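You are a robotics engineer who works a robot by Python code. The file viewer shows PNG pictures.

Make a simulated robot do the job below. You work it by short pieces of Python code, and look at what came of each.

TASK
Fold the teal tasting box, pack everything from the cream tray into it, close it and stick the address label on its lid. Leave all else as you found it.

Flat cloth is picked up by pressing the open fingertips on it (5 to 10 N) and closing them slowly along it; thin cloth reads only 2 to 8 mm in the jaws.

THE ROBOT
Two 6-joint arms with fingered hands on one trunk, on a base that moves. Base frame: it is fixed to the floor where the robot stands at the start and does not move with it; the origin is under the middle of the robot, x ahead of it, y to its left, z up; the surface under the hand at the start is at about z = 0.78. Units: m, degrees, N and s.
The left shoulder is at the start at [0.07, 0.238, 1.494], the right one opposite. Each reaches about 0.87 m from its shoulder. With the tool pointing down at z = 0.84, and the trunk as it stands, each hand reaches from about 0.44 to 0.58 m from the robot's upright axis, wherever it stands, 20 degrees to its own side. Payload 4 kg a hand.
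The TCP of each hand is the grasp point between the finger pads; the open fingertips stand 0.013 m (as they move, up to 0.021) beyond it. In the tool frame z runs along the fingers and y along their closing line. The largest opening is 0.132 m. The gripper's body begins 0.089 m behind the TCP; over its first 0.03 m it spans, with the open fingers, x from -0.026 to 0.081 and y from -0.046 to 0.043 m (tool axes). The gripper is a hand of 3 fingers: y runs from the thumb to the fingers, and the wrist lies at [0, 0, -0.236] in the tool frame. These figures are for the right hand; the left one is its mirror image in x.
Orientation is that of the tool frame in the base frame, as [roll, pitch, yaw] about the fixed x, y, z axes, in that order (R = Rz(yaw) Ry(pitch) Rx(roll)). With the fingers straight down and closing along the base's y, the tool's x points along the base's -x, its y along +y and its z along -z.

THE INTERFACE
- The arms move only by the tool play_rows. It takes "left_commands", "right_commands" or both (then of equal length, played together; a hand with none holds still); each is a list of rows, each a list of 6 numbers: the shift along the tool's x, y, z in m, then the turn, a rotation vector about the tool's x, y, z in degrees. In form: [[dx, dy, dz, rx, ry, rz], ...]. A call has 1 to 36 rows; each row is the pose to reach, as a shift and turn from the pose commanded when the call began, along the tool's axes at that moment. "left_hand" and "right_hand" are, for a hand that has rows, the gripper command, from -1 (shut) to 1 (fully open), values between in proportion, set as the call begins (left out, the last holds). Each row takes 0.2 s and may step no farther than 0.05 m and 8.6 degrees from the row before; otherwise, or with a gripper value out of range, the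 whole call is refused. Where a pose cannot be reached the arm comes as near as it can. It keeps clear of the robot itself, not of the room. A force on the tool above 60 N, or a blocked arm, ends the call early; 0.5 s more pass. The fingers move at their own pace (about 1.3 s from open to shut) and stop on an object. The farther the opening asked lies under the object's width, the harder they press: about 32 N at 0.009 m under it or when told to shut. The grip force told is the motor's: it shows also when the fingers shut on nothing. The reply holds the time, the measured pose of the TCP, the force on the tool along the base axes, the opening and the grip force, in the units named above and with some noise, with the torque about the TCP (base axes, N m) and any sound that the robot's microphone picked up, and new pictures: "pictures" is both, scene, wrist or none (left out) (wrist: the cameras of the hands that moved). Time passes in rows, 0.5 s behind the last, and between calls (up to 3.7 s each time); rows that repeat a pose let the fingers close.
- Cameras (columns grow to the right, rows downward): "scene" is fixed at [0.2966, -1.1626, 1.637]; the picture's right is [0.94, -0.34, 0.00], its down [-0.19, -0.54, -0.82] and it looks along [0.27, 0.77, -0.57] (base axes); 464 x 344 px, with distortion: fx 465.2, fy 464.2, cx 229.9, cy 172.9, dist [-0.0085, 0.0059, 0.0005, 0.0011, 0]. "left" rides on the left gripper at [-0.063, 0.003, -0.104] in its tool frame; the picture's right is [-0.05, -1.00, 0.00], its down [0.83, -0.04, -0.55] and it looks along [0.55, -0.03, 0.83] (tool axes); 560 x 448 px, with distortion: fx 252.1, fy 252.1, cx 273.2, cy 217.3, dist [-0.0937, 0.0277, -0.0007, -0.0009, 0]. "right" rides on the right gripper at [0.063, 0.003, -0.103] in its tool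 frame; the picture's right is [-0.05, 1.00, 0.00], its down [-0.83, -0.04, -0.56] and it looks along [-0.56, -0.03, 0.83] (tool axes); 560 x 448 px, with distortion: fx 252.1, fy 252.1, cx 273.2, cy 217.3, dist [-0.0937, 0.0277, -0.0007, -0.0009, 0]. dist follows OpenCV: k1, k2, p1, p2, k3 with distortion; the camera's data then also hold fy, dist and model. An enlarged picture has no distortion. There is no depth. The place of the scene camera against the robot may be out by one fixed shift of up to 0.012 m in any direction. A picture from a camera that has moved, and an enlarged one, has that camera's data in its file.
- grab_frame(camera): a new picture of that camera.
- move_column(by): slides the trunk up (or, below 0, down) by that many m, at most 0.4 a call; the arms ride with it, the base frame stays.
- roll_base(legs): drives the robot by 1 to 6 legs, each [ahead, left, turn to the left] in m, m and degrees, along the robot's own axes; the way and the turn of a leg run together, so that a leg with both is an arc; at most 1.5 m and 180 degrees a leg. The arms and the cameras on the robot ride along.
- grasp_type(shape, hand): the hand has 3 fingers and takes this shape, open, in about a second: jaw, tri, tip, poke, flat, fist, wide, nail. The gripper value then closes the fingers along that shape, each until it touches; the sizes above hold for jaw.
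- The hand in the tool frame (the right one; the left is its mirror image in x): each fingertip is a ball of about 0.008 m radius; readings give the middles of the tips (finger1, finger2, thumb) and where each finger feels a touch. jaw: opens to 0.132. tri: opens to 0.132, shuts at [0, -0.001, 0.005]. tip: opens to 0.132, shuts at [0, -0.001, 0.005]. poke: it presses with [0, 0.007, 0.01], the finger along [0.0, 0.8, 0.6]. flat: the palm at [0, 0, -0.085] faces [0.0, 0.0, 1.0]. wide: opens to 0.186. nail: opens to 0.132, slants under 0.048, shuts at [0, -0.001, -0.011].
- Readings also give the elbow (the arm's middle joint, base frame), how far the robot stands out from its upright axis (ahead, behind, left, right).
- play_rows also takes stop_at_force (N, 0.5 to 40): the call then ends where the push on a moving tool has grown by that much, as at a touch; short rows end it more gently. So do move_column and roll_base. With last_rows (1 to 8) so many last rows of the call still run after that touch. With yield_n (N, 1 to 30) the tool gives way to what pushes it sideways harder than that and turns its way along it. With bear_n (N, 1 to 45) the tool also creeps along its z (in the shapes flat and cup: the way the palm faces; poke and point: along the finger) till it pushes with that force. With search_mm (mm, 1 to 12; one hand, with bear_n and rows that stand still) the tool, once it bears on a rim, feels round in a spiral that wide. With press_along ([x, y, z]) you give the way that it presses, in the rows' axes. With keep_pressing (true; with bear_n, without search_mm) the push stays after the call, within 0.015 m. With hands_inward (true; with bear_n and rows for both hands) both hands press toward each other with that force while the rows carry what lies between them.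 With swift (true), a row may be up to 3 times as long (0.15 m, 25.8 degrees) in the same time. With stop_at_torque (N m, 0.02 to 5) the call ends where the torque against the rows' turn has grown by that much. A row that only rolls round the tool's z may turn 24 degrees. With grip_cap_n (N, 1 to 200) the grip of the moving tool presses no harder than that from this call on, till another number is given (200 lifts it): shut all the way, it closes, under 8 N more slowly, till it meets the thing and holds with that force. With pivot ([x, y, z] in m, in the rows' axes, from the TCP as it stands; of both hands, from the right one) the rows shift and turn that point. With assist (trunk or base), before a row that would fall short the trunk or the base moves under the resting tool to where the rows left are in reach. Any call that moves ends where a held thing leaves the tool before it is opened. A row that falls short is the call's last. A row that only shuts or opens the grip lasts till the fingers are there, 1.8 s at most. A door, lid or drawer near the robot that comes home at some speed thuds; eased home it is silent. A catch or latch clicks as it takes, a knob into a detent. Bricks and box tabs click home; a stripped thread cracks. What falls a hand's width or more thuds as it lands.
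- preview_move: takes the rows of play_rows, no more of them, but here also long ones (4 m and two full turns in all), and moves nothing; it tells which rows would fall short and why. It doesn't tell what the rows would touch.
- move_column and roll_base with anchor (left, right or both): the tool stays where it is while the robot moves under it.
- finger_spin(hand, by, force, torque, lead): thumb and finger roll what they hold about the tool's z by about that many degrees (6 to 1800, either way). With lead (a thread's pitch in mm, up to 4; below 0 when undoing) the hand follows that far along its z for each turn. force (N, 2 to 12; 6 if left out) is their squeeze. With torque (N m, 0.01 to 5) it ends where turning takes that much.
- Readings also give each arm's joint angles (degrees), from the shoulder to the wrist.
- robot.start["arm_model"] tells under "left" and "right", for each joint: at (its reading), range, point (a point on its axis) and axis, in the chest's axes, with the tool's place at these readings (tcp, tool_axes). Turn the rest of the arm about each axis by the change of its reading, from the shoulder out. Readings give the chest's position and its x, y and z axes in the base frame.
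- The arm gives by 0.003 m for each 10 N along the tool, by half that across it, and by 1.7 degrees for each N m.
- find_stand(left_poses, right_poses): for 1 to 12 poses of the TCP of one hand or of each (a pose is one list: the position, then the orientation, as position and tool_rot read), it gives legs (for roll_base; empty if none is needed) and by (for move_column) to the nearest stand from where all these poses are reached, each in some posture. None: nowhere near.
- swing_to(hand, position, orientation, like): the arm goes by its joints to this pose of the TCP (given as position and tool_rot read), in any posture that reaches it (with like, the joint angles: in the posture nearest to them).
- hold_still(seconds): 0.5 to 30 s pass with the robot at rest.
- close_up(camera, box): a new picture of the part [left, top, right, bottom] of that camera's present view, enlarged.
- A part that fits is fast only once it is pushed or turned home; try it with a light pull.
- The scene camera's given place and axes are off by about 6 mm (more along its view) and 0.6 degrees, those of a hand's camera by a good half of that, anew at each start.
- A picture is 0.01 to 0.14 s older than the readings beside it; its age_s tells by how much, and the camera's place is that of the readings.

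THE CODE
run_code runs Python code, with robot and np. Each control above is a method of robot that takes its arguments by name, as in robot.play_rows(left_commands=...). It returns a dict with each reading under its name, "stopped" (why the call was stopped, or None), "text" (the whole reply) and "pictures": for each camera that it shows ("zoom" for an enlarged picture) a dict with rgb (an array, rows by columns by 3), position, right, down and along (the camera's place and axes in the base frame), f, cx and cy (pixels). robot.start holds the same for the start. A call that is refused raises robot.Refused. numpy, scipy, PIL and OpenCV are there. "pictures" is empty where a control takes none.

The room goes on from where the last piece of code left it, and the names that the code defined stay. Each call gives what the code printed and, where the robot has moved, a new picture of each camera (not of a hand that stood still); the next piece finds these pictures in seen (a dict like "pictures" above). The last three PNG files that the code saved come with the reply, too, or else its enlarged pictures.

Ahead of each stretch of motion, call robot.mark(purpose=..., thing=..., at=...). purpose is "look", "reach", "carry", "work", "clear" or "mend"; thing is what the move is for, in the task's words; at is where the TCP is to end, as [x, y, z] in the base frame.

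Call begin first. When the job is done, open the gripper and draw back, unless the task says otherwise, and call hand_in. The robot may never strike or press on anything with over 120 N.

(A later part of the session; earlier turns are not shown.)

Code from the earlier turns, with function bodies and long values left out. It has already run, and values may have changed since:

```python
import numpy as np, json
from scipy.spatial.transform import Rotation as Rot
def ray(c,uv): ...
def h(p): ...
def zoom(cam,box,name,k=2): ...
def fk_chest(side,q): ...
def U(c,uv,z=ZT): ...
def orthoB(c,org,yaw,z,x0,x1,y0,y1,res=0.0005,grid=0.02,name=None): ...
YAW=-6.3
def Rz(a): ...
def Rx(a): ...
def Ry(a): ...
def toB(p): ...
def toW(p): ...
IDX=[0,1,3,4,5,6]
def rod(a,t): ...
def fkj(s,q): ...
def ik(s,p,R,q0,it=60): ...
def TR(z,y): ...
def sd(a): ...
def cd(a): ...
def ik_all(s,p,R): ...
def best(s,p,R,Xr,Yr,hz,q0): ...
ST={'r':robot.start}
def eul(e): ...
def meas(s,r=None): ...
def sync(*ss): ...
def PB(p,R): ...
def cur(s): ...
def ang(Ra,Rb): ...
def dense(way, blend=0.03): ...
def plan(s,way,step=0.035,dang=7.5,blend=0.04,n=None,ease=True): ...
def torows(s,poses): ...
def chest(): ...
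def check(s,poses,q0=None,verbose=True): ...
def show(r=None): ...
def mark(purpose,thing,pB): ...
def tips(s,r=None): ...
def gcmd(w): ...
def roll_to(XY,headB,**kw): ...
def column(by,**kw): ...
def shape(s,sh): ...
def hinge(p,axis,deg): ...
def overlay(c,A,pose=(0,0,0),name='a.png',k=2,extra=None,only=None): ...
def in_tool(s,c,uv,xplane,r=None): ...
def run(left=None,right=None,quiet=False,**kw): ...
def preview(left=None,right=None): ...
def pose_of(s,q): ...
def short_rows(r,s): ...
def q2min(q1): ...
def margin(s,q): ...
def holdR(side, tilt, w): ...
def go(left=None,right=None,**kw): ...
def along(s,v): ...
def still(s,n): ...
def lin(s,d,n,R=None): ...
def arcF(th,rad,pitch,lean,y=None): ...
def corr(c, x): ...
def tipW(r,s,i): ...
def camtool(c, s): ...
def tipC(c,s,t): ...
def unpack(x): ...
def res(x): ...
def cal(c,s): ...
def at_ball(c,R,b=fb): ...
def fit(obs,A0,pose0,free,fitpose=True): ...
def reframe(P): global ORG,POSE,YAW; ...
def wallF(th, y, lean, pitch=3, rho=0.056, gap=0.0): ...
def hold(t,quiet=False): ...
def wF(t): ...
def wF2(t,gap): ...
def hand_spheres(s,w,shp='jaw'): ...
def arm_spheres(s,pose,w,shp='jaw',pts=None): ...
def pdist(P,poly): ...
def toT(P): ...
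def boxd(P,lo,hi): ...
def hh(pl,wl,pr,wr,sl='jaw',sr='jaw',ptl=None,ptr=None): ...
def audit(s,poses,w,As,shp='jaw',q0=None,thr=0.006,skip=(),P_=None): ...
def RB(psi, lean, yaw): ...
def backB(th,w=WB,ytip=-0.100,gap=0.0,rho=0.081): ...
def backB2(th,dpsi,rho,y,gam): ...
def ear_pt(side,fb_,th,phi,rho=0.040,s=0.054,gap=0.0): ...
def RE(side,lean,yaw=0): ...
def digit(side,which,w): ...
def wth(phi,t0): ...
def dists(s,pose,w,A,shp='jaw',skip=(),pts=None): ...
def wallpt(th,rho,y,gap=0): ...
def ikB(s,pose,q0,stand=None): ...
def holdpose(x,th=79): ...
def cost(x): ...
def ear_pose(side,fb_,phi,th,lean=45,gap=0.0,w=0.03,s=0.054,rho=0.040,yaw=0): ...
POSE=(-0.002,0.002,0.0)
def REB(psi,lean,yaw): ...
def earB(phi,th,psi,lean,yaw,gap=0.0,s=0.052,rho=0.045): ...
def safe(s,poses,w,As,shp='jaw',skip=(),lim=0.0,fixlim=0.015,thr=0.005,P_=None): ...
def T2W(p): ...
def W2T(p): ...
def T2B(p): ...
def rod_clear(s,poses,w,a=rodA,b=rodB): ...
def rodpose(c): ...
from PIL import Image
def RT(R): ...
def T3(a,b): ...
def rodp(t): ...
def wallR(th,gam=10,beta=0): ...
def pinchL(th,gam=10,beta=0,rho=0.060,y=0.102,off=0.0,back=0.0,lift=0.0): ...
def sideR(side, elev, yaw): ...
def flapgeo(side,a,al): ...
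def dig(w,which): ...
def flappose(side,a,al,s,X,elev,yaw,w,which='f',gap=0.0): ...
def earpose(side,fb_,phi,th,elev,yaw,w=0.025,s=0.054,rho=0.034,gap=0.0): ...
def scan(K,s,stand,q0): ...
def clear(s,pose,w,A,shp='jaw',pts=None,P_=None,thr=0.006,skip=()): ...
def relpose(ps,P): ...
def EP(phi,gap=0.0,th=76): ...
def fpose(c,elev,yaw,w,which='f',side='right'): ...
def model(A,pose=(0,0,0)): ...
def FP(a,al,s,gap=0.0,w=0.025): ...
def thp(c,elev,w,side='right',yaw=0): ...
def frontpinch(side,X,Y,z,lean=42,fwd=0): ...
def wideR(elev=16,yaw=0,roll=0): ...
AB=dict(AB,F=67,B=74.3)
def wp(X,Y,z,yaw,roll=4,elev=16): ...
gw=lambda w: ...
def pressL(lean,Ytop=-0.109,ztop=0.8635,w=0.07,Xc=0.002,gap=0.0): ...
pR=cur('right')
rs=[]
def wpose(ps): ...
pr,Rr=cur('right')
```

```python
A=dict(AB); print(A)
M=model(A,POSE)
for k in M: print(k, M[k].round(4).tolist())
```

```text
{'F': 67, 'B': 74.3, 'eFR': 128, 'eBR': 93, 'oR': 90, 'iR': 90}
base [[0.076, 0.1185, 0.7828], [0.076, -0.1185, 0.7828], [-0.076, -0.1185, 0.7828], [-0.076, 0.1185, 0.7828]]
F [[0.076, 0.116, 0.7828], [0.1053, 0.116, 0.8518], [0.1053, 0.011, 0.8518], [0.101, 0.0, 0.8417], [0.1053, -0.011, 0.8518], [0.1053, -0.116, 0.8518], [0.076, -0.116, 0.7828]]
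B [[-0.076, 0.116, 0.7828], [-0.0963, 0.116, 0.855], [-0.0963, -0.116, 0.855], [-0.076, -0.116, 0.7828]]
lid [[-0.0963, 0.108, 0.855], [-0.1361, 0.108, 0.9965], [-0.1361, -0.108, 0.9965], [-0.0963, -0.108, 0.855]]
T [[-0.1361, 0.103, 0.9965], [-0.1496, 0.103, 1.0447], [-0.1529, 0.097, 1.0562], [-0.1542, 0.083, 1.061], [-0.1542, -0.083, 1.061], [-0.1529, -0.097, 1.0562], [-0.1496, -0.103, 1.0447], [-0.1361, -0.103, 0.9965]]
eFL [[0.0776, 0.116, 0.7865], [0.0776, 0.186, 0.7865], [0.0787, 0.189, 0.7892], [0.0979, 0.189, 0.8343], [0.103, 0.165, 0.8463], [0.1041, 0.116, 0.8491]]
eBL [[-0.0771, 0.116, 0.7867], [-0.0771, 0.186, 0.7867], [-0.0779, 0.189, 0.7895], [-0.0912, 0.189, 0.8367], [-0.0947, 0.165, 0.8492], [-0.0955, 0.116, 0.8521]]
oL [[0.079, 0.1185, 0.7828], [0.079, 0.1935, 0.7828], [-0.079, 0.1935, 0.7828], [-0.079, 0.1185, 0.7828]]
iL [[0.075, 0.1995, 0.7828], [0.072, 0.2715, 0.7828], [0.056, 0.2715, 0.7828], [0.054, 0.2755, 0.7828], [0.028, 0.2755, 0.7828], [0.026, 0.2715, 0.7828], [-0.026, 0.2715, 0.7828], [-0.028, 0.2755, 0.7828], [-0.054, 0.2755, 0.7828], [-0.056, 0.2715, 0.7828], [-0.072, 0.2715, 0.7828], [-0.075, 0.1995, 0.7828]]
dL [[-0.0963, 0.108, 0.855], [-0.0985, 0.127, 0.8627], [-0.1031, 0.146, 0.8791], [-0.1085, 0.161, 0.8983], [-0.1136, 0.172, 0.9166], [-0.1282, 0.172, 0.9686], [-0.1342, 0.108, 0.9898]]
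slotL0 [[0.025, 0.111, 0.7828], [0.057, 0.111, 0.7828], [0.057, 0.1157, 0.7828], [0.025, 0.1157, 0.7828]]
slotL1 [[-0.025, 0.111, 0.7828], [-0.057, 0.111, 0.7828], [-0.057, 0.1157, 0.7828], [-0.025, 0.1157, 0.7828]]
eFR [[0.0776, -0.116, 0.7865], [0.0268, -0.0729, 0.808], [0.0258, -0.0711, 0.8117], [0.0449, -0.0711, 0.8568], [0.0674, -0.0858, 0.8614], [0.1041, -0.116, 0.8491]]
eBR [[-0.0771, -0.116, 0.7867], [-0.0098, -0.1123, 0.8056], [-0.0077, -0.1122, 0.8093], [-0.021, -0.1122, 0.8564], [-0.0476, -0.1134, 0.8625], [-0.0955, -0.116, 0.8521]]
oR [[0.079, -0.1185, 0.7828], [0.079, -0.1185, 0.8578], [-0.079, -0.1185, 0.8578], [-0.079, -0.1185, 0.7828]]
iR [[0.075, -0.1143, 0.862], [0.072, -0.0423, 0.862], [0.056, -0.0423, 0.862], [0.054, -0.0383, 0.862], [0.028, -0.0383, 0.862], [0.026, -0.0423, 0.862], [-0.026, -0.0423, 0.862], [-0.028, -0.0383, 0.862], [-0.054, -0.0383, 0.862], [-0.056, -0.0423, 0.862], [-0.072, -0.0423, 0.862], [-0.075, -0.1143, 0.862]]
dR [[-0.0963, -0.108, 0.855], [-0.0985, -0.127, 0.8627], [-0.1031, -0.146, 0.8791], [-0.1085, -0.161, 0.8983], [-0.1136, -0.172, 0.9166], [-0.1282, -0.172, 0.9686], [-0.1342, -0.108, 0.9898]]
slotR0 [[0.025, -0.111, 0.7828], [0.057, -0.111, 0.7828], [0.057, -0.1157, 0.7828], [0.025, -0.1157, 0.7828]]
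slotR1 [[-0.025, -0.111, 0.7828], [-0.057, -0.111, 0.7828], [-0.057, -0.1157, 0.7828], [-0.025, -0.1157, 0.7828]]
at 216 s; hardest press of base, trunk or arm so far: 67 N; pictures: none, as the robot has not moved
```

```python
z1=zoom('scene',[190,195,280,300],'a.png')
z2=zoom('scene',[175,130,245,185],'b.png')
AN={'F':90,'B':89,'eFR':90,'eBR':90,'oR':90,'iR':180,'eFL':45,'eBL':45}
def palmR(side,beta,yaw):
    sg=1 if side=='left' else -1
    return Rz(sg*yaw)@Ry(beta)@sideR(side,90,0)
R=palmR('right',43,20); print(R.round(2))
cp,cR=chest(); cb=toB(cp); print(cb)
for beta in (38,43,48):
  for yaw in (10,20):
    R=palmR('right',beta,yaw); p=np.array([-0.025,-0.114,0.812])
    for dz in (0,0.03,0.06,0.09):
        q,e,pt=ikB('right',(p,R),np.array(ST['r']['right_joint angles'],float),(cb[0],cb[1],1.7,cb[2]+dz))
        print(beta,yaw,dz,'m%.1f e%.4f'%(margin('right',q),e),q.round(0),clear('right',(p,R),0.009,AN,'jaw',pt,None,0.02,skip=('iR','oR','eFR','eBR','base')))
```

```text
[[ 0.69 -0.34 -0.64]
 [-0.25 -0.94  0.23]
 [-0.68 -0.   -0.73]]
[-0.42011293  0.05241906  1.3438    ]
38 10 0 m0.0 e0.0329 [  24.   -3.    0.   60.    6. -115.  105.] {'cam-F': 8.9, 'forearm-lid': 6.1, 'forearm-T': -0.9, 'forearm-dR': 3.8, 'fctip-table': 12.2, 'thtip-table': 19.8}
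38 10 0.03 m1.3 e0.0000 [  26.   -3.    0.   51.    6. -114.  105.] {'cam-F': 8.9, 'forearm-T': 1.1, 'fctip-table': 12.2, 'thtip-table': 19.8}
38 10 0.06 m9.3 e0.0000 [  29.   -3.    0.   39.    6. -106.  104.] {'cam-F': 8.9, 'forearm-T': 13.1, 'fctip-table': 12.2, 'thtip-table': 19.8}
38 10 0.09 m8.8 e0.0003 [ 41.  -3.   0.  11.   7. -89. 102.] {'cam-F': 8.9, 'fctip-table': 12.2, 'thtip-table': 19.8}
38 20 0 m0.0 e0.0273 [  22.   -1.    0.   62.   15. -115.  115.] {'forearm-T': 17.8, 'forearm-dR': 6.8, 'fctip-table': 12.2, 'thtip-table': 19.8}
38 20 0.03 m1.8 e0.0000 [  24.   -1.    0.   54.   14. -113.  114.] {'forearm-T': 17.8, 'fctip-table': 12.2, 'thtip-table': 19.8}
38 20 0.06 m9.2 e0.0000 [  27.   -1.    0.   43.   13. -106.  112.] {'fctip-table': 12.2, 'thtip-table': 19.8}
38 20 0.09 m13.7 e0.0000 [ 34.  -1.   0.  26.  13. -95. 109.] {'fctip-table': 12.2, 'thtip-table': 19.8}
43 10 0 m0.0 e0.0319 [  28.   -3.    0.   50.    8. -115.  105.] {'palm-F': 14.7, 'body-F': 16.9, 'cam-F': 11.4, 'forearm-lid': 14.8, 'forearm-T': 3.0, 'forearm-dR': 12.6, 'fctip-table': 11.7, 'fc0-table': 19.2}
43 10 0.03 m2.7 e0.0000 [  32.   -3.    0.   39.    8. -112.  104.] {'palm-F': 14.7, 'body-F': 16.9, 'cam-F': 11.4, 'forearm-T': 9.9, 'fctip-table': 11.7, 'fc0-table': 19.2}
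43 10 0.06 m8.8 e0.0004 [ 43.  -2.   0.  11.   8. -96. 102.] {'palm-F': 14.7, 'body-F': 16.9, 'cam-F': 11.4, 'fctip-table': 11.7, 'fc0-table': 19.2}
43 10 0.09 m12.5 e0.0200 [ 36.  -2.   0.  22.   7. -99. 102.] {'palm-F': 14.7, 'body-F': 16.9, 'cam-F': 11.4, 'fctip-table': 11.7, 'fc0-table': 19.2}
43 20 0 m0.0 e0.0282 [  26.    0.    0.   54.   17. -115.  115.] {'palm-F': 15.1, 'forearm-dR': 11.9, 'fctip-table': 11.7, 'fc0-table': 19.2}
43 20 0.03 m2.5 e0.0000 [  29.    0.    0.   43.   16. -112.  112.] {'palm-F': 15.1, 'fctip-table': 11.7, 'fc0-table': 19.2}
43 20 0.06 m12.7 e0.0000 [  35.    0.    0.   26.   15. -102.  109.] {'palm-F': 15.1, 'fctip-table': 11.7, 'fc0-table': 19.2}
43 20 0.09 m14.7 e0.0145 [ 35.   0.   0.  22.  14. -98. 108.] {'palm-F': 15.1, 'fctip-table': 11.7, 'fc0-table': 19.2}
48 10 0 m0.0 e0.0208 [  34.   -2.    0.   37.   10. -115.  105.] {'palm-F': 5.3, 'body-F': 8.1, 'cam-F': 12.5, 'forearm-T': 8.2, 'fctip-table': 11.2, 'fc0-table': 18.2}
48 10 0.03 m8.8 e0.0011 [  45.   -2.    0.   11.    9. -103.  102.] {'palm-F': 5.3, 'body-F': 8.1, 'cam-F': 12.5, 'fctip-table': 11.2, 'fc0-table': 18.2}
48 10 0.06 m9.0 e0.0202 [  38.   -2.    0.   22.    9. -106.  103.] {'palm-F': 5.3, 'body-F': 8.1, 'cam-F': 12.5, 'fctip-table': 11.2, 'fc0-table': 18.2}
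48 10 0.09 m11.4 e0.0379 [  36.   -2.    0.   22.    8. -104.  102.] {'palm-F': 5.3, 'body-F': 8.1, 'cam-F': 12.5, 'fctip-table': 11.2, 'fc0-table': 18.2}
48 20 0 m0.0 e0.0223 [  31.    1.    0.   43.   18. -115.  113.] {'palm-F': 6.4, 'body-F': 16.6, 'fctip-table': 11.2, 'fc0-table': 18.2}
48 20 0.03 m6.3 e0.0000 [  37.    1.    0.   26.   17. -109.  110.] {'palm-F': 6.4, 'body-F': 16.6, 'fctip-table': 11.2, 'fc0-table': 18.2}
48 20 0.06 m10.7 e0.0142 [  37.    1.    0.   22.   16. -104.  109.] {'palm-F': 6.4, 'body-F': 16.6, 'fctip-table': 11.2, 'fc0-table': 18.2}
48 20 0.09 m13.1 e0.0322 [  35.    0.    0.   22.   16. -102.  108.] {'palm-F': 6.4, 'body-F': 16.6, 'fctip-table': 11.2, 'fc0-table': 18.2}
at 216 s; hardest press of base, trunk or arm so far: 67 N; pictures: a.png, b.png
```

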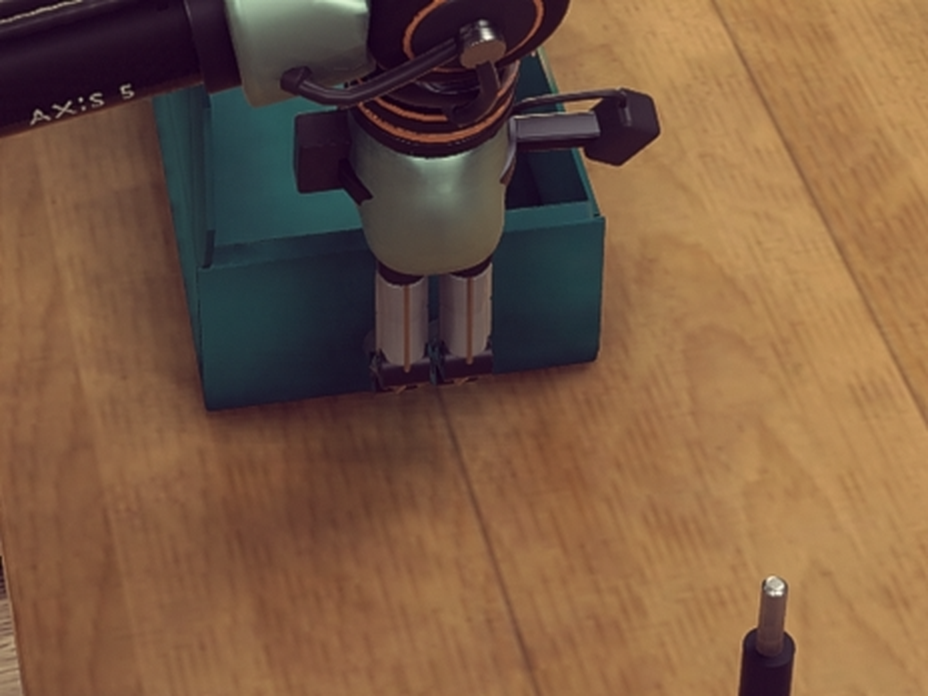

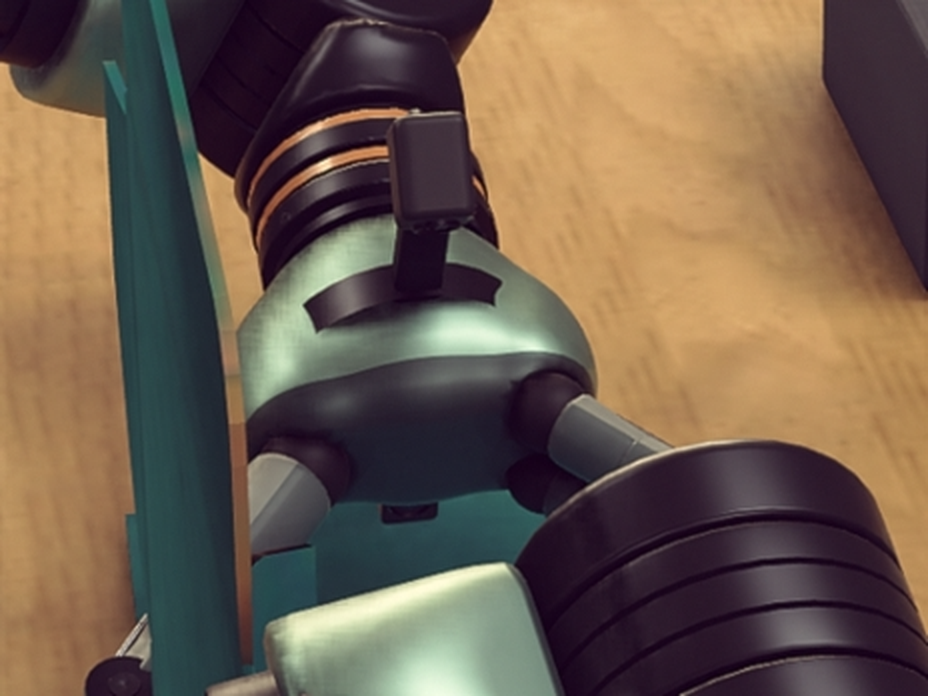

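```python
zs=cal(robot.close_up(camera='scene',box=[190,195,280,300])['pictures']['zoom'],'scene')
cl=cal(robot.grab_frame(camera='left')['pictures']['left'],'left'); cr=cal(robot.grab_frame(camera='right')['pictures']['right'],'right')
overlay(zs,AN,POSE,'a.png',only=['base','F','B','oR'],extra=tips('right'))
overlay(cl,AN,POSE,'b.png',only=['base','F','B','oR','slotL0','slotL1','slotR0','slotR1','eFL','eBL'])
overlay(cr,AN,POSE,'c.png',only=['base','F','B','oR','slotL0','slotL1'])
```

```text
at 216 s; hardest press of base, trunk or arm so far: 67 N; pictures: a.png, b.png, c.png
```

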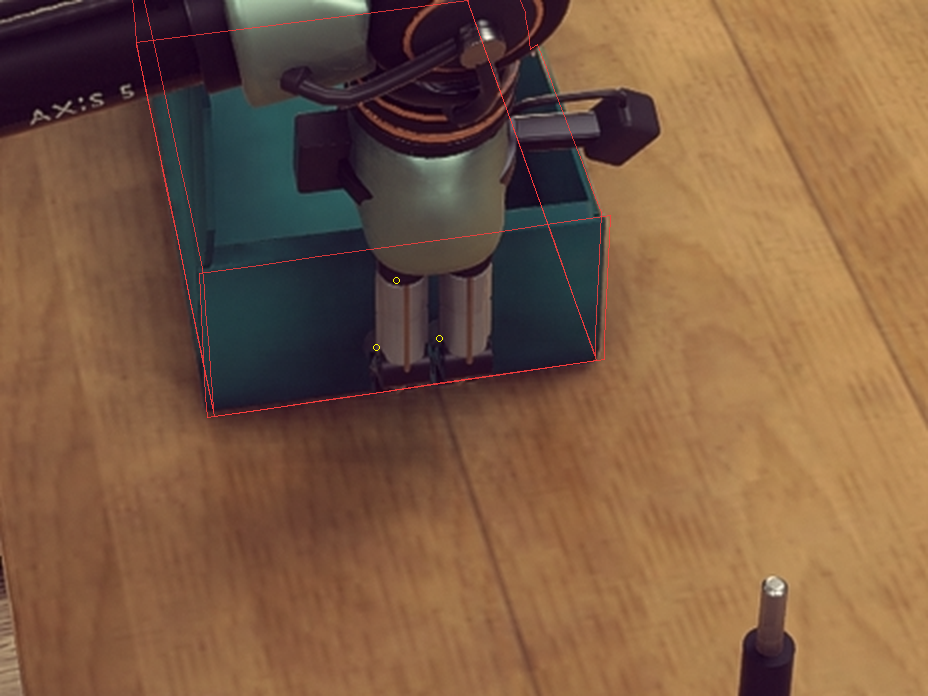

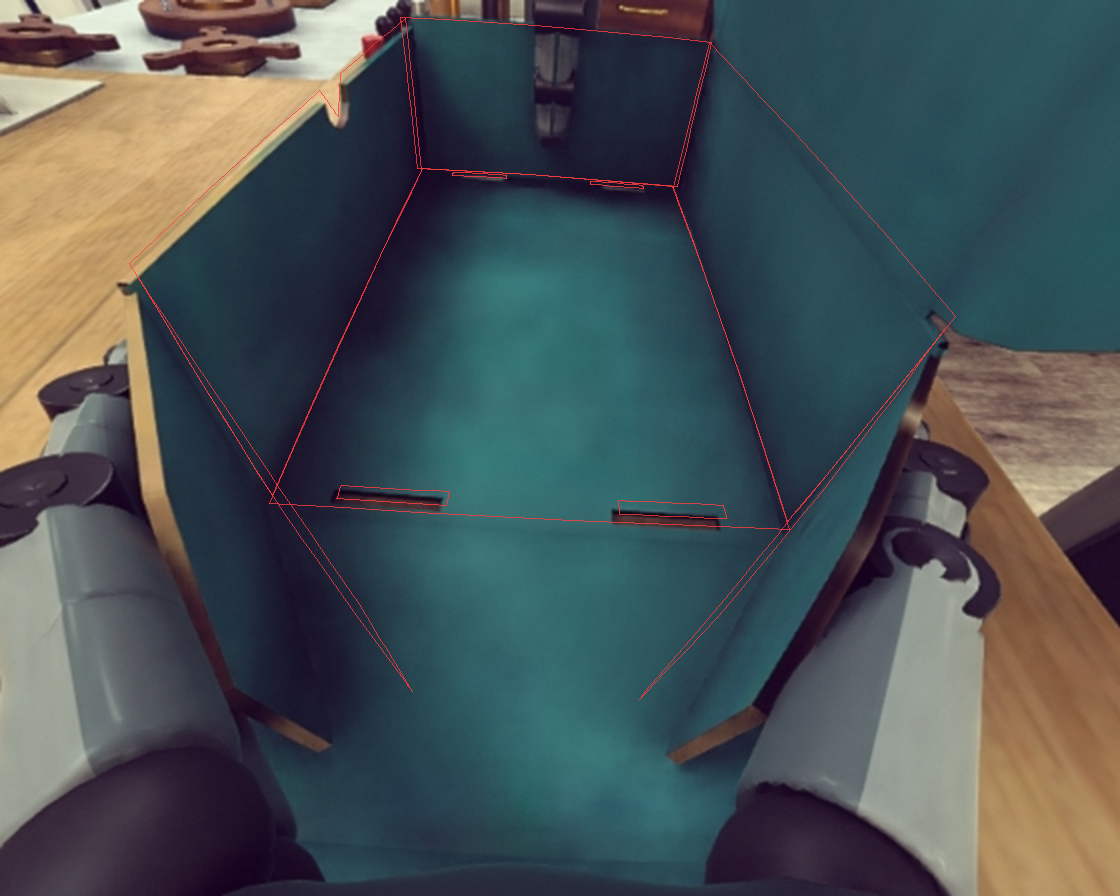

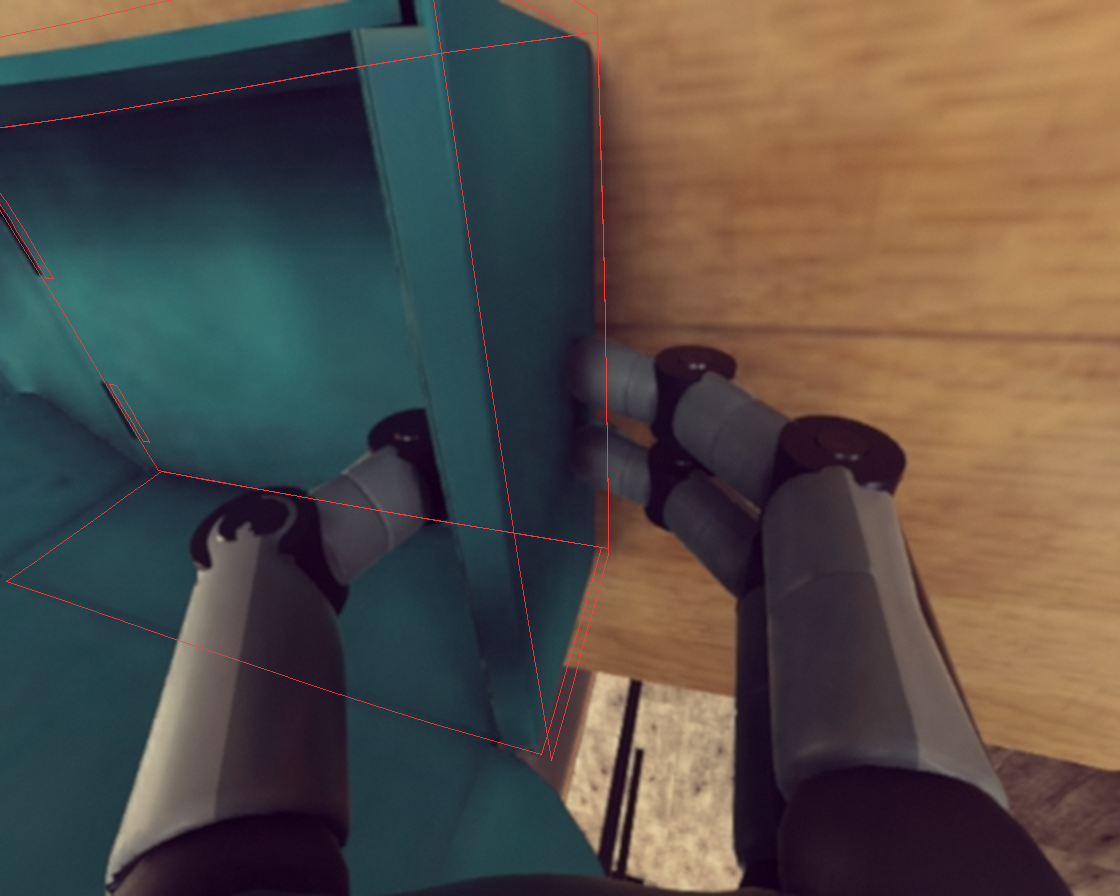

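```python
POSE=(-0.0015,0.003,0.0)
def palmR(side,beta,yaw,roll=0):
    sg=1 if side=='left' else -1
    return Rx(sg*roll)@Rz(sg*yaw)@Ry(beta)@sideR(side,90,0)
sync()
Rt=palmR('right',43,16,0); pt_=np.array([-0.023,-0.1115,0.819])
print(Rt.round(3), palmR('right',43,16,4).round(3))
ps=plan('right',[(pt_,Rt)],dang=6)
for dz in (0.04,0.05,0.06):
    st=(cb[0],cb[1],1.7,cb[2]+dz)
    mm,out=scan(ps+[(pt_-[0,0,0.012],Rt)],'right',st,ST['r']['right_joint angles']); ml,ol=scan([cur('left')],'left',st,ST['r']['left_joint angles'])
    print(dz,mm,ml,out[-1][0].round(),ol[0][0].round())
st=(cb[0],cb[1],1.7,cb[2]+0.05); mm,out=scan(ps,'right',st,ST['r']['right_joint angles'])
AN={'F':90,'B':89,'eFR':90,'eBR':90,'oR':90,'iR':180,'eFL':45,'eBL':45}
for p_,(q,pt) in zip(ps,out): print(q.round(),clear('right',p_,0.018,AN,'jaw',pt,None,0.012,skip=('tip-','eFR','eBR')))
print(clear('left',cur('left'),0.1555,AN,'jaw',scan([cur('left')],'left',st,ST['r']['left_joint angles'])[1][0][1],None,0.02,skip=('fa','fc','th')))
```

```text
[[ 0.703 -0.276 -0.656]
 [-0.202 -0.961  0.188]
 [-0.682 -0.    -0.731]] [[ 0.703 -0.276 -0.656]
 [-0.249 -0.959  0.137]
 [-0.666  0.067 -0.743]]
0.04 3.2555033195513516 13.549060243763122 [  34.   -1.    0.   32.   12. -107.  108.] [ 16.   4.   0.  39.  78. -85. -33.]
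0.05 5.660323521337162 14.178302325584717 [  37.   -1.    0.   25.   12. -103.  107.] [ 19.   4.   0.  32.  79. -84. -37.]
0.06 -1.322542957170139 15.262925196347418 [ 43.  -1.   0.  11.  12. -95. 105.] [ 24.   4.   0.  22.  79. -83. -43.]
[  1.   1.   0.  88.  17. -92.  94.] {'fc0-oR': 11.5, 'fa0-oR': 10.6, 'th0-iR': 8.2, 'th1-iR': 6.5}
[  5.   0.   0.  84.  15. -96.  97.] {'fc0-oR': 11.8, 'fa0-oR': 10.5, 'th0-iR': 8.4, 'th1-iR': 6.9}
[   8.   -0.    0.   80.   14. -100.   99.] {'fa0-oR': 10.3, 'th0-iR': 8.5, 'th1-iR': 7.2}
[  12.   -1.    0.   74.   13. -104.  101.] {'fa0-oR': 10.1, 'th0-iR': 8.6, 'th1-iR': 7.4}
[  16.   -1.    0.   68.   13. -106.  103.] {'fa0-oR': 9.9, 'th0-iR': 8.6, 'th1-iR': 7.6}
[  20.   -1.    0.   61.   13. -108.  105.] {'fa0-oR': 9.6, 'th0-iR': 8.6, 'th1-iR': 7.7}
[  24.   -1.    0.   52.   12. -109.  106.] {'fa0-oR': 9.3, 'th0-iR': 8.5, 'th1-iR': 7.7}
[  30.   -1.    0.   41.   12. -109.  108.] {'fa0-oR': 8.9, 'th0-iR': 8.4, 'th1-iR': 7.7}
[  33.   -1.    0.   34.   12. -108.  108.] {'fa0-oR': 8.8, 'th0-iR': 8.3, 'th1-iR': 7.6, 'th2-iR': 10.7}
{}
at 216 s; hardest press of base, trunk or arm so far: 67 N; pictures: none, as the robot has not moved
```

```python
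Rt=palmR('right',43,18,3); pt_=np.array([-0.023,-0.1115,0.819])
st=(cb[0],cb[1],1.7,cb[2]+0.04); ps=plan('right',[(pt_,Rt)],dang=6)
print(scan(ps+[(pt_-[0,0,0.012],Rt)],'right',st,ST['r']['right_joint angles'])[0])
mark('work','teal tasting box: right side wall, press its top with the palm',pt_)
r=column(0.04,anchor='both'); show(r); print(r['chest position'], r['right_joint angles'])
```

```text
3.038881760649531
t 217.6 stopped: None
  left B [0.0042 0.114  0.8184] z [ 0.006 -0.962 -0.274] y [ 1.     0.01  -0.013] F [-0.4  1.8  0.5] T [-0.02 -0.   -0.06] w 0.1574 g 0.7 dev [0. 0. 0.]
  right B [ 0.0013 -0.1092  0.816 ] z [ 0.008  0.286 -0.958] y [-0.026 -0.958 -0.286] F [-0.1 -1.6 -0.8] T [-0.02  0.01  0.  ] w 0.0186 g 0.1 dev [0. 0. 0.]
   | left_touch: [-, [0.0109, 0.0773, -0.0002], [-0.0008, -0.0782, -0.0101]]
   | right_touch: [[0.0119, 0.0059, 0.004], [-0.012, 0.0059, 0.0044], [0.0, -0.0066, 0.0017]]
   | hardest press of base, trunk or arm so far: 67 N
   | stops so far: 1
[0.1848, -0.1249, 1.3839] [-0.7, 0.6, 0.0, 92.6, 17.2, -90.7, 93.5]
at 218 s; hardest press of base, trunk or arm so far: 67 N; pictures: scene
```

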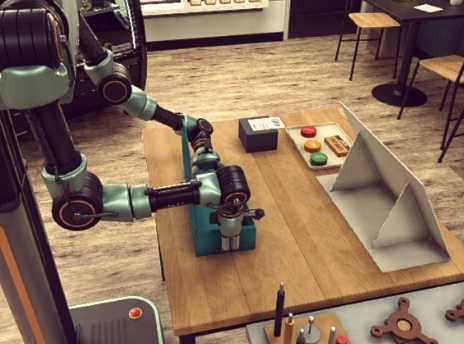

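```python
ps=plan('right',[(pt_,Rt)],dang=6)
ok=safe('right',ps,0.018,AN,skip=('tip-','eFR','eBR'))
if ok:
    r=go(left=still('left',len(ps)),right=ps,left_hand=gw(0.150),grip_cap_n=10,stop_at_force=14)
    print(tips('right').round(4))
zs=cal(zoom('scene',[190,195,280,300],'a.png'),'scene'); overlay(zs,AN,POSE,'a.png',only=['base','F','B','oR'],extra=tips('right'))
```

```text
right rows 9 min margin 2.9 err 0.0000 jump 10 end q [  30.   -2.   41.   11. -112.  112.]
t 220.0 stopped: None
  left B [0.0039 0.1152 0.8186] z [-0.001 -0.961 -0.275] y [ 1.     0.003 -0.013] F [-0.9  2.7  0. ] T [-0.01 -0.   -0.13] w 0.1477 g 2.4 dev [-0.0003  0.0013  0.0002]
  right B [-0.0239 -0.1124  0.8193] z [-0.651  0.168 -0.74 ] y [-0.302 -0.952  0.05 ] F [ 0.  -3.1 -0.6] T [-0.02 -0.05  0.07] w 0.0186 g 0.1 dev [-0.0009 -0.0009  0.0003]
   | left_touch: [[-0.0125, 0.078, 0.0026], [0.0116, 0.0756, 0.0044], [0.0004, -0.0745, -0.0075]]
   | right_touch: [[0.0113, 0.0044, 0.0028], [-0.012, 0.0083, 0.0044], [0.001, -0.0072, 0.0023]]
   | left joints allow a turn about the tool's z of: [130.0, -200.0]
   | right joints allow a turn about the tool's z of: [60.0, -280.0]
   | hardest press of base, trunk or arm so far: 67 N
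   | stops so far: 1
[[-0.02   -0.1273  0.8109]
 [-0.0395 -0.1223  0.8267]
 [-0.0211 -0.0988  0.816 ]]
at 221 s; hardest press of base, trunk or arm so far: 67 N; pictures: scene, right, left, a.png
```

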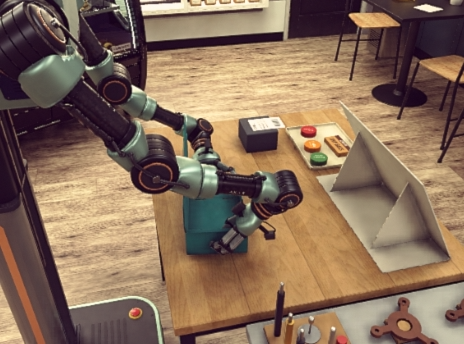

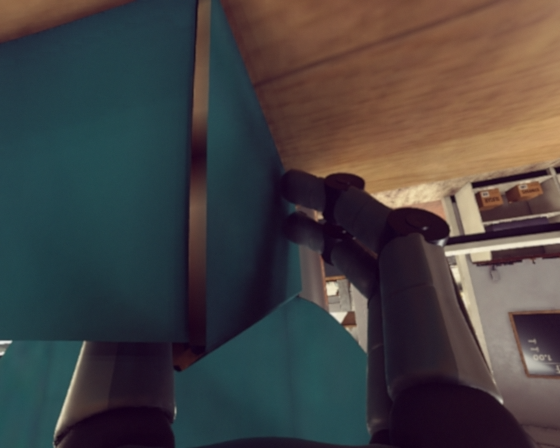

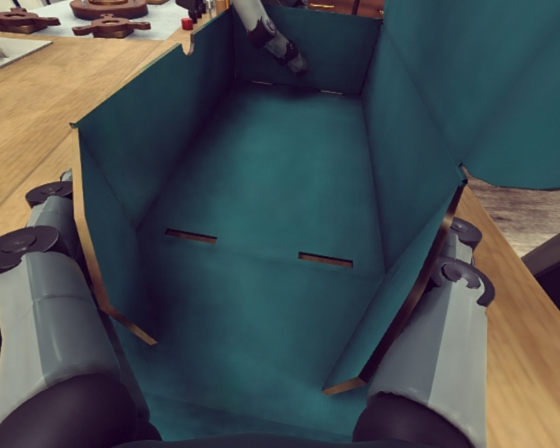

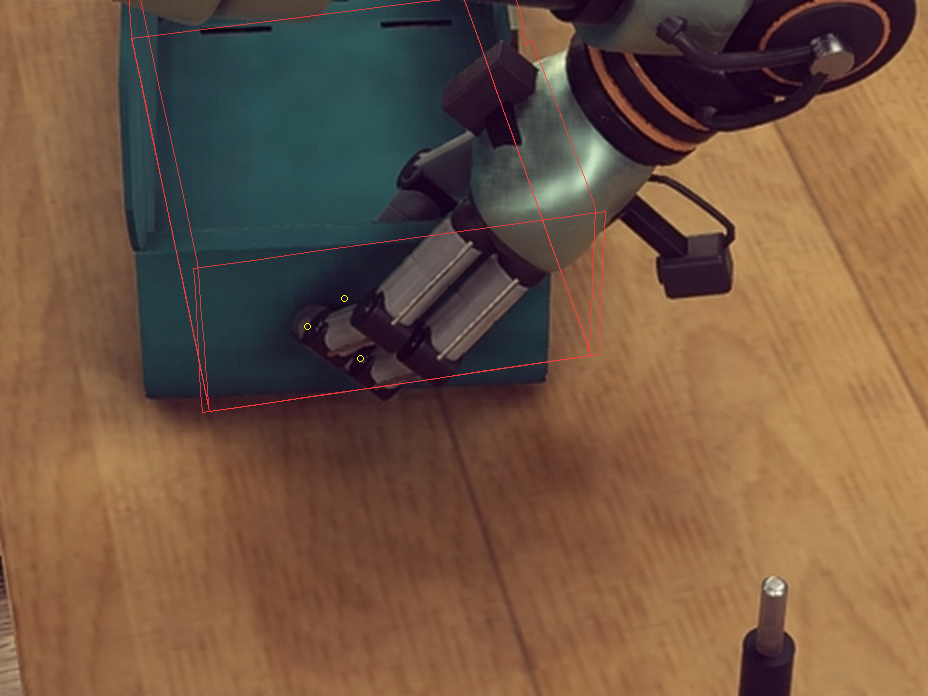

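```python
zs=cal(zoom('scene',[190,195,280,300],'a.png'),'scene')
cr=cal(robot.grab_frame(camera='right')['pictures']['right'],'right'); cl=cal(robot.grab_frame(camera='left')['pictures']['left'],'left')
zr=cal(zoom('right',[90,280,300,448],'b.png'),'right')
obs=[(zs,h((146,396)),'oR',3),(zs,h((546,380)),'oR',0),(zs,h((135,251)),'oR',2),(cl,(166,231),'slotL0',1),(cl,(352,262),'slotL1',1),(cl,(217,238),'slotL0',0),(cl,(299,255),'slotL1',0)]
A1,P1=fit(obs,AN,np.array([-0.013,0.003,-5.]),['oR'])
overlay(cr,A1,P1,'c.png',only=['base','F','B','oR','iR'])
```

```text
pose [-0.008   0.001  -7.5951] {'oR': 93.7} err mm [3.  1.5 0.6 1.3 1.2 2.  0.3]
at 221 s; hardest press of base, trunk or arm so far: 67 N; pictures: a.png, b.png, c.png
```

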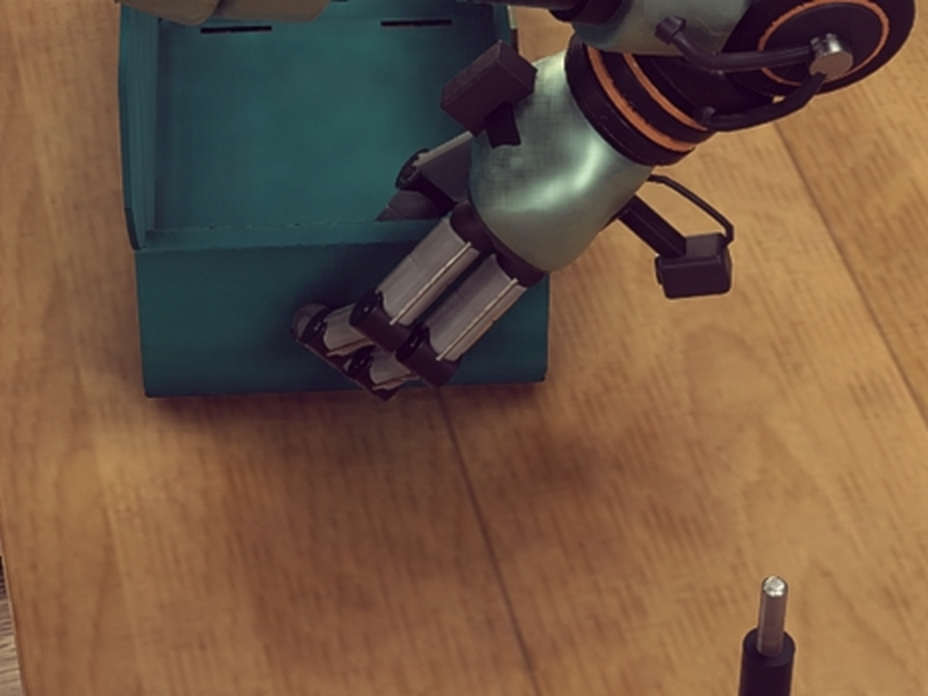

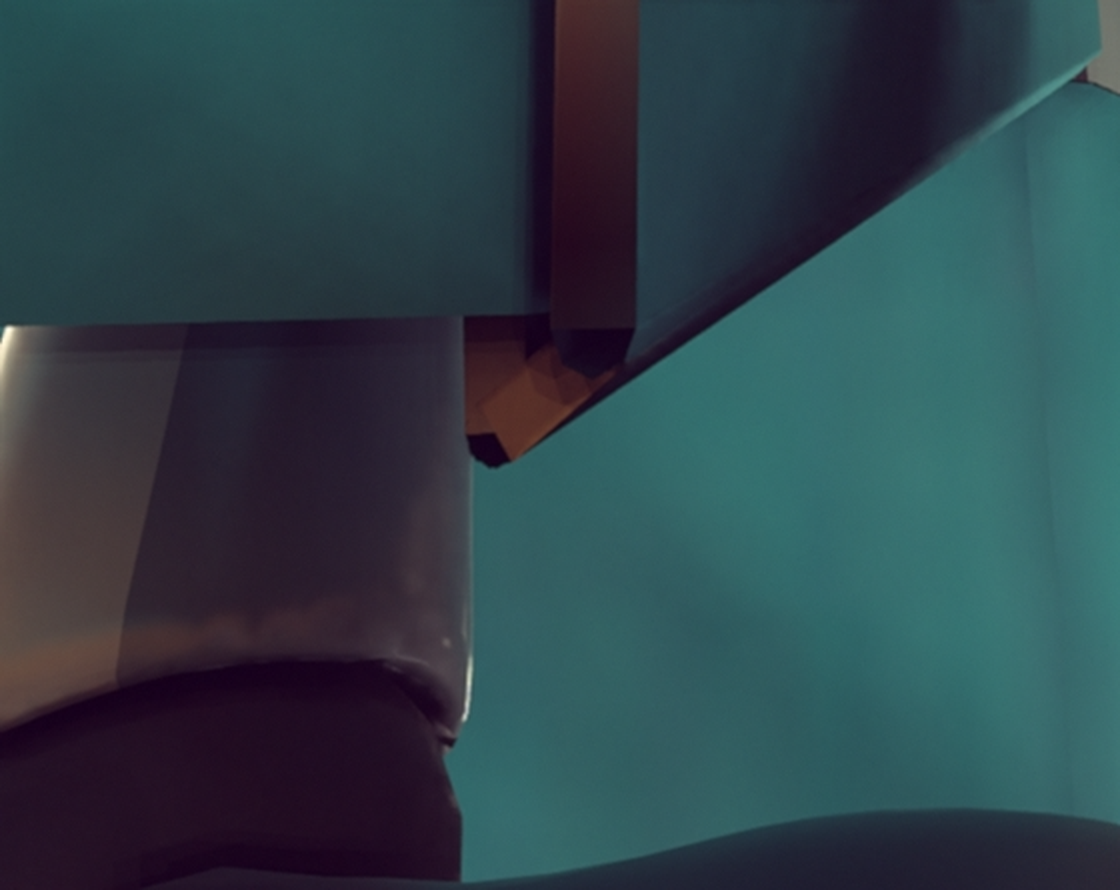

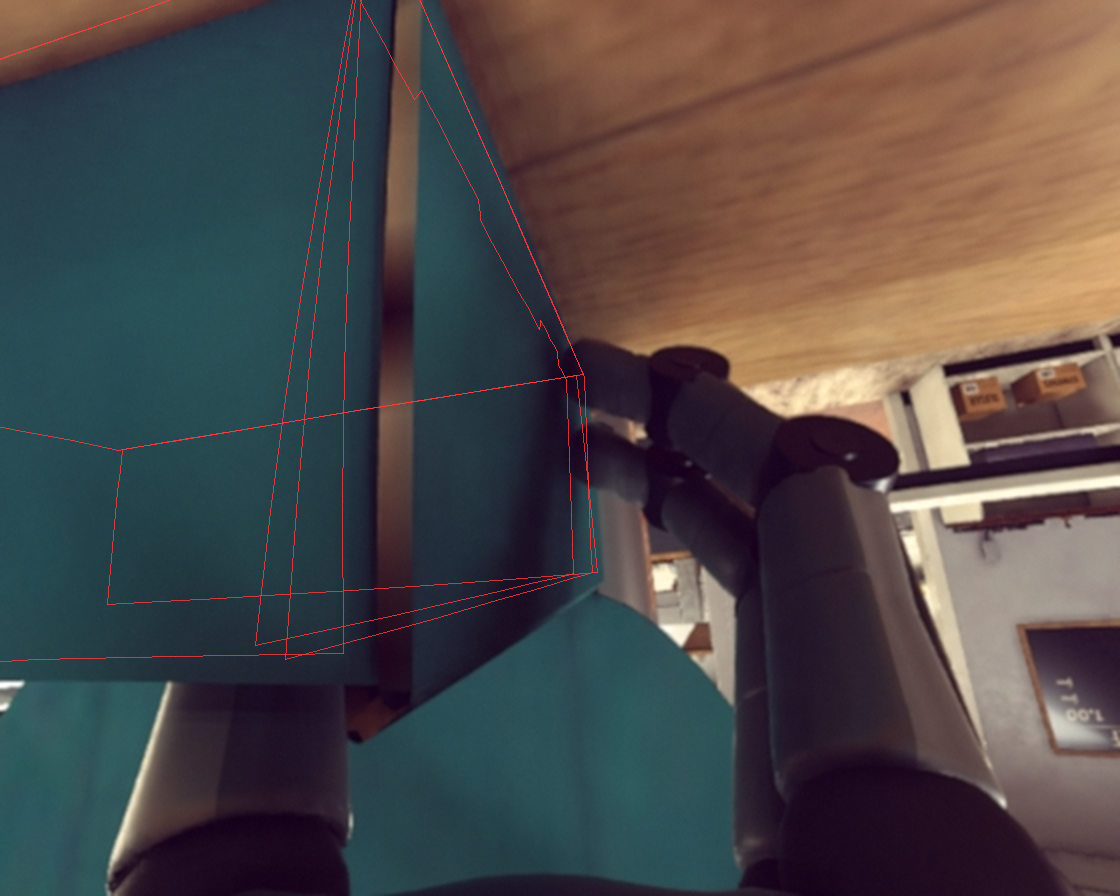

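```python
obs=[(zs,h((146,396)),'oR',3),(zs,h((546,380)),'oR',0),(zs,h((135,251)),'oR',2),(cl,(166,231),'slotL0',1),(cl,(352,262),'slotL1',1),(cl,(217,238),'slotL0',0),(cl,(299,255),'slotL1',0),(zr,h((552,330)),'oR',1),(zr,h((1085,66)),'oR',2)]
A1,P1=fit(obs,dict(AN,roll=0.0),np.array([-0.008,0.001,-7.]),['oR','roll'])
p,R=meas('right'); pB,RB=toB(p),Rz(YAW).T@R
def toBox(v): return Rz(P1[2]).T@(v-[P1[0],P1[1],0])
cpos=toB(zr['position']); print('cam in box',toBox(cpos).round(4),'TCP',toBox(pB).round(4))
for name,uv,X in (('ridge',(495,465),0.074),('Ftop',(460,317),0.079),('otop',(595,375),0.079)):
    d=Rz(YAW).T@ray(zr,h(uv))[0]; db=Rz(P1[2]).T@d; t=(X-toBox(cpos)[0])/db[0]; q=cpos+t*d
    print(name,toBox(q).round(4),'tool',(RB.T@(q-pB)).round(4))
for uv in ((495,880),(700,840),(900,808)):
    d=RB.T@Rz(YAW).T@ray(zr,h(uv))[0]; c0=RB.T@(cpos-pB)
    for x in (0.025,0.018):
        q=c0+d*(x-c0[0])/d[0]; print(uv,'palm tool',q.round(4),'box',toBox(pB+RB@q).round(4))
```

```text
pose [-0.0083  0.0001 -7.8345] {'oR': 90.6, 'roll': 0.9} err mm [1.9 0.9 1.5 1.1 0.7 1.4 1.  2.4 2.6]
cam in box [ 0.1095 -0.1368  0.8527] TCP [-0.0002 -0.1136  0.8193]
ridge [ 0.074  -0.1141  0.8645] tool [ 0.0235 -0.0098 -0.083 ]
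Ftop [ 0.079  -0.1163  0.8594] tool [ 0.0309 -0.0088 -0.0828]
otop [ 0.079  -0.1201  0.8609] tool [ 0.0305 -0.005  -0.0841]
(495, 880) palm tool [ 0.025  -0.0064 -0.0922] box [ 0.0806 -0.1185  0.8705]
(495, 880) palm tool [ 0.018  -0.0088 -0.0908] box [ 0.075  -0.1149  0.874 ]
(700, 840) palm tool [ 0.025  -0.0019 -0.0916] box [ 0.0795 -0.1228  0.8703]
(700, 840) palm tool [ 0.018  -0.0034 -0.09  ] box [ 0.0736 -0.1201  0.8737]
(900, 808) palm tool [ 0.025   0.0026 -0.0911] box [ 0.0784 -0.1272  0.8701]
(900, 808) palm tool [ 0.018   0.0019 -0.0894] box [ 0.0723 -0.1253  0.8735]
at 221 s; hardest press of base, trunk or arm so far: 67 N; pictures: none, as the robot has not moved
```

```python
reframe(P1); AN=dict(AN,oR=90)
print(cur('right')[0],cur('left')[0])
Rt=palmR('right',40,12,4); pt_=np.array([-0.011,-0.1142,0.801])
ps=lin('right',pt_-cur('right')[0],6,Rt)
check('right',ps); print(clear('right',ps[-1],0.018,AN,'jaw',None,None,0.012,skip=('eFR','eBR')))
mark('work','teal tasting box: right side wall, press its top with the palm',pt_)
r=go(right=ps,stop_at_force=10); print(tips('right').round(4))
zr=cal(zoom('right',[90,280,300,448],'b.png'),'right'); zs=cal(zoom('scene',[190,195,280,300],'a.png'),'scene'); overlay(zs,AN,POSE,'a.png',only=['base','F','B','oR'],extra=tips('right'))
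```

```text
frame [ 0.5845 -0.2316  0.    ] -15.59 robot at [-0.413 -0.005  1.384]
[ 0.00064109 -0.11260304  0.819     ] [-0.00318029  0.1144485   0.8184    ]
right rows 6 min margin 3.5 err 0.0000 jump 2 end q [  25.   -2.   47.   10. -110.  115.]
{'fctip-base': 7.9, 'thtip-base': 4.9, 'palm-F': 3.5, 'body-F': 8.9, 'fctip-oR': 5.8, 'fatip-oR': 0.9, 'fa0-oR': 8.2, 'palm-oR': 3.0, 'body-oR': 8.2, 'cam-oR': 11.3, 'fctip-iR': 11.8, 'fatip-iR': 6.9, 'thtip-iR': 7.2, 'th0-iR': 9.8, 'th1-iR': 10.3, 'th2-iR': 10.5, 'palm-iR': 2.5, 'body-iR': 9.4, 'fctip-table': 2.2, 'fc0-table': 10.7, 'thtip-table': 7.7}
t 222.4 stopped: None
  left B [-0.0038  0.1152  0.8182] z [ 0.134 -0.953 -0.274] y [ 0.99   0.143 -0.013] F [-0.6  1.7  0.3] T [ 0.01 -0.03  0.02] w 0.1491 g 3.5 dev [-0.0006  0.0008 -0.0002]
  right B [-0.009  -0.115   0.8035] z [-0.633  0.081 -0.77 ] y [-0.203 -0.977  0.063] F [ 0.9 -1.7  4.3] T [0.03 0.03 0.05] w 0.0174 g 0.1 dev [ 0.002  -0.0008  0.0025]
   | left_touch: [[-0.0118, 0.0762, 0.0031], [0.0111, 0.0754, 0.0045], [-0.0009, -0.0717, -0.0164]]
   | right_touch: [-, [-0.0126, 0.0056, 0.0024], [0.0005, -0.0067, 0.0034]]
   | right joints allow a turn about the tool's z of: [50.0, -280.0]
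   | hardest press of base, trunk or arm so far: 67 N
   | stops so far: 1
[[-0.0035 -0.1269  0.7953]
 [-0.0206 -0.123   0.8092]
 [-0.0077 -0.0996  0.8   ]]
at 222 s; hardest press of base, trunk or arm so far: 67 N; pictures: scene, right, left, b.png, a.png
```

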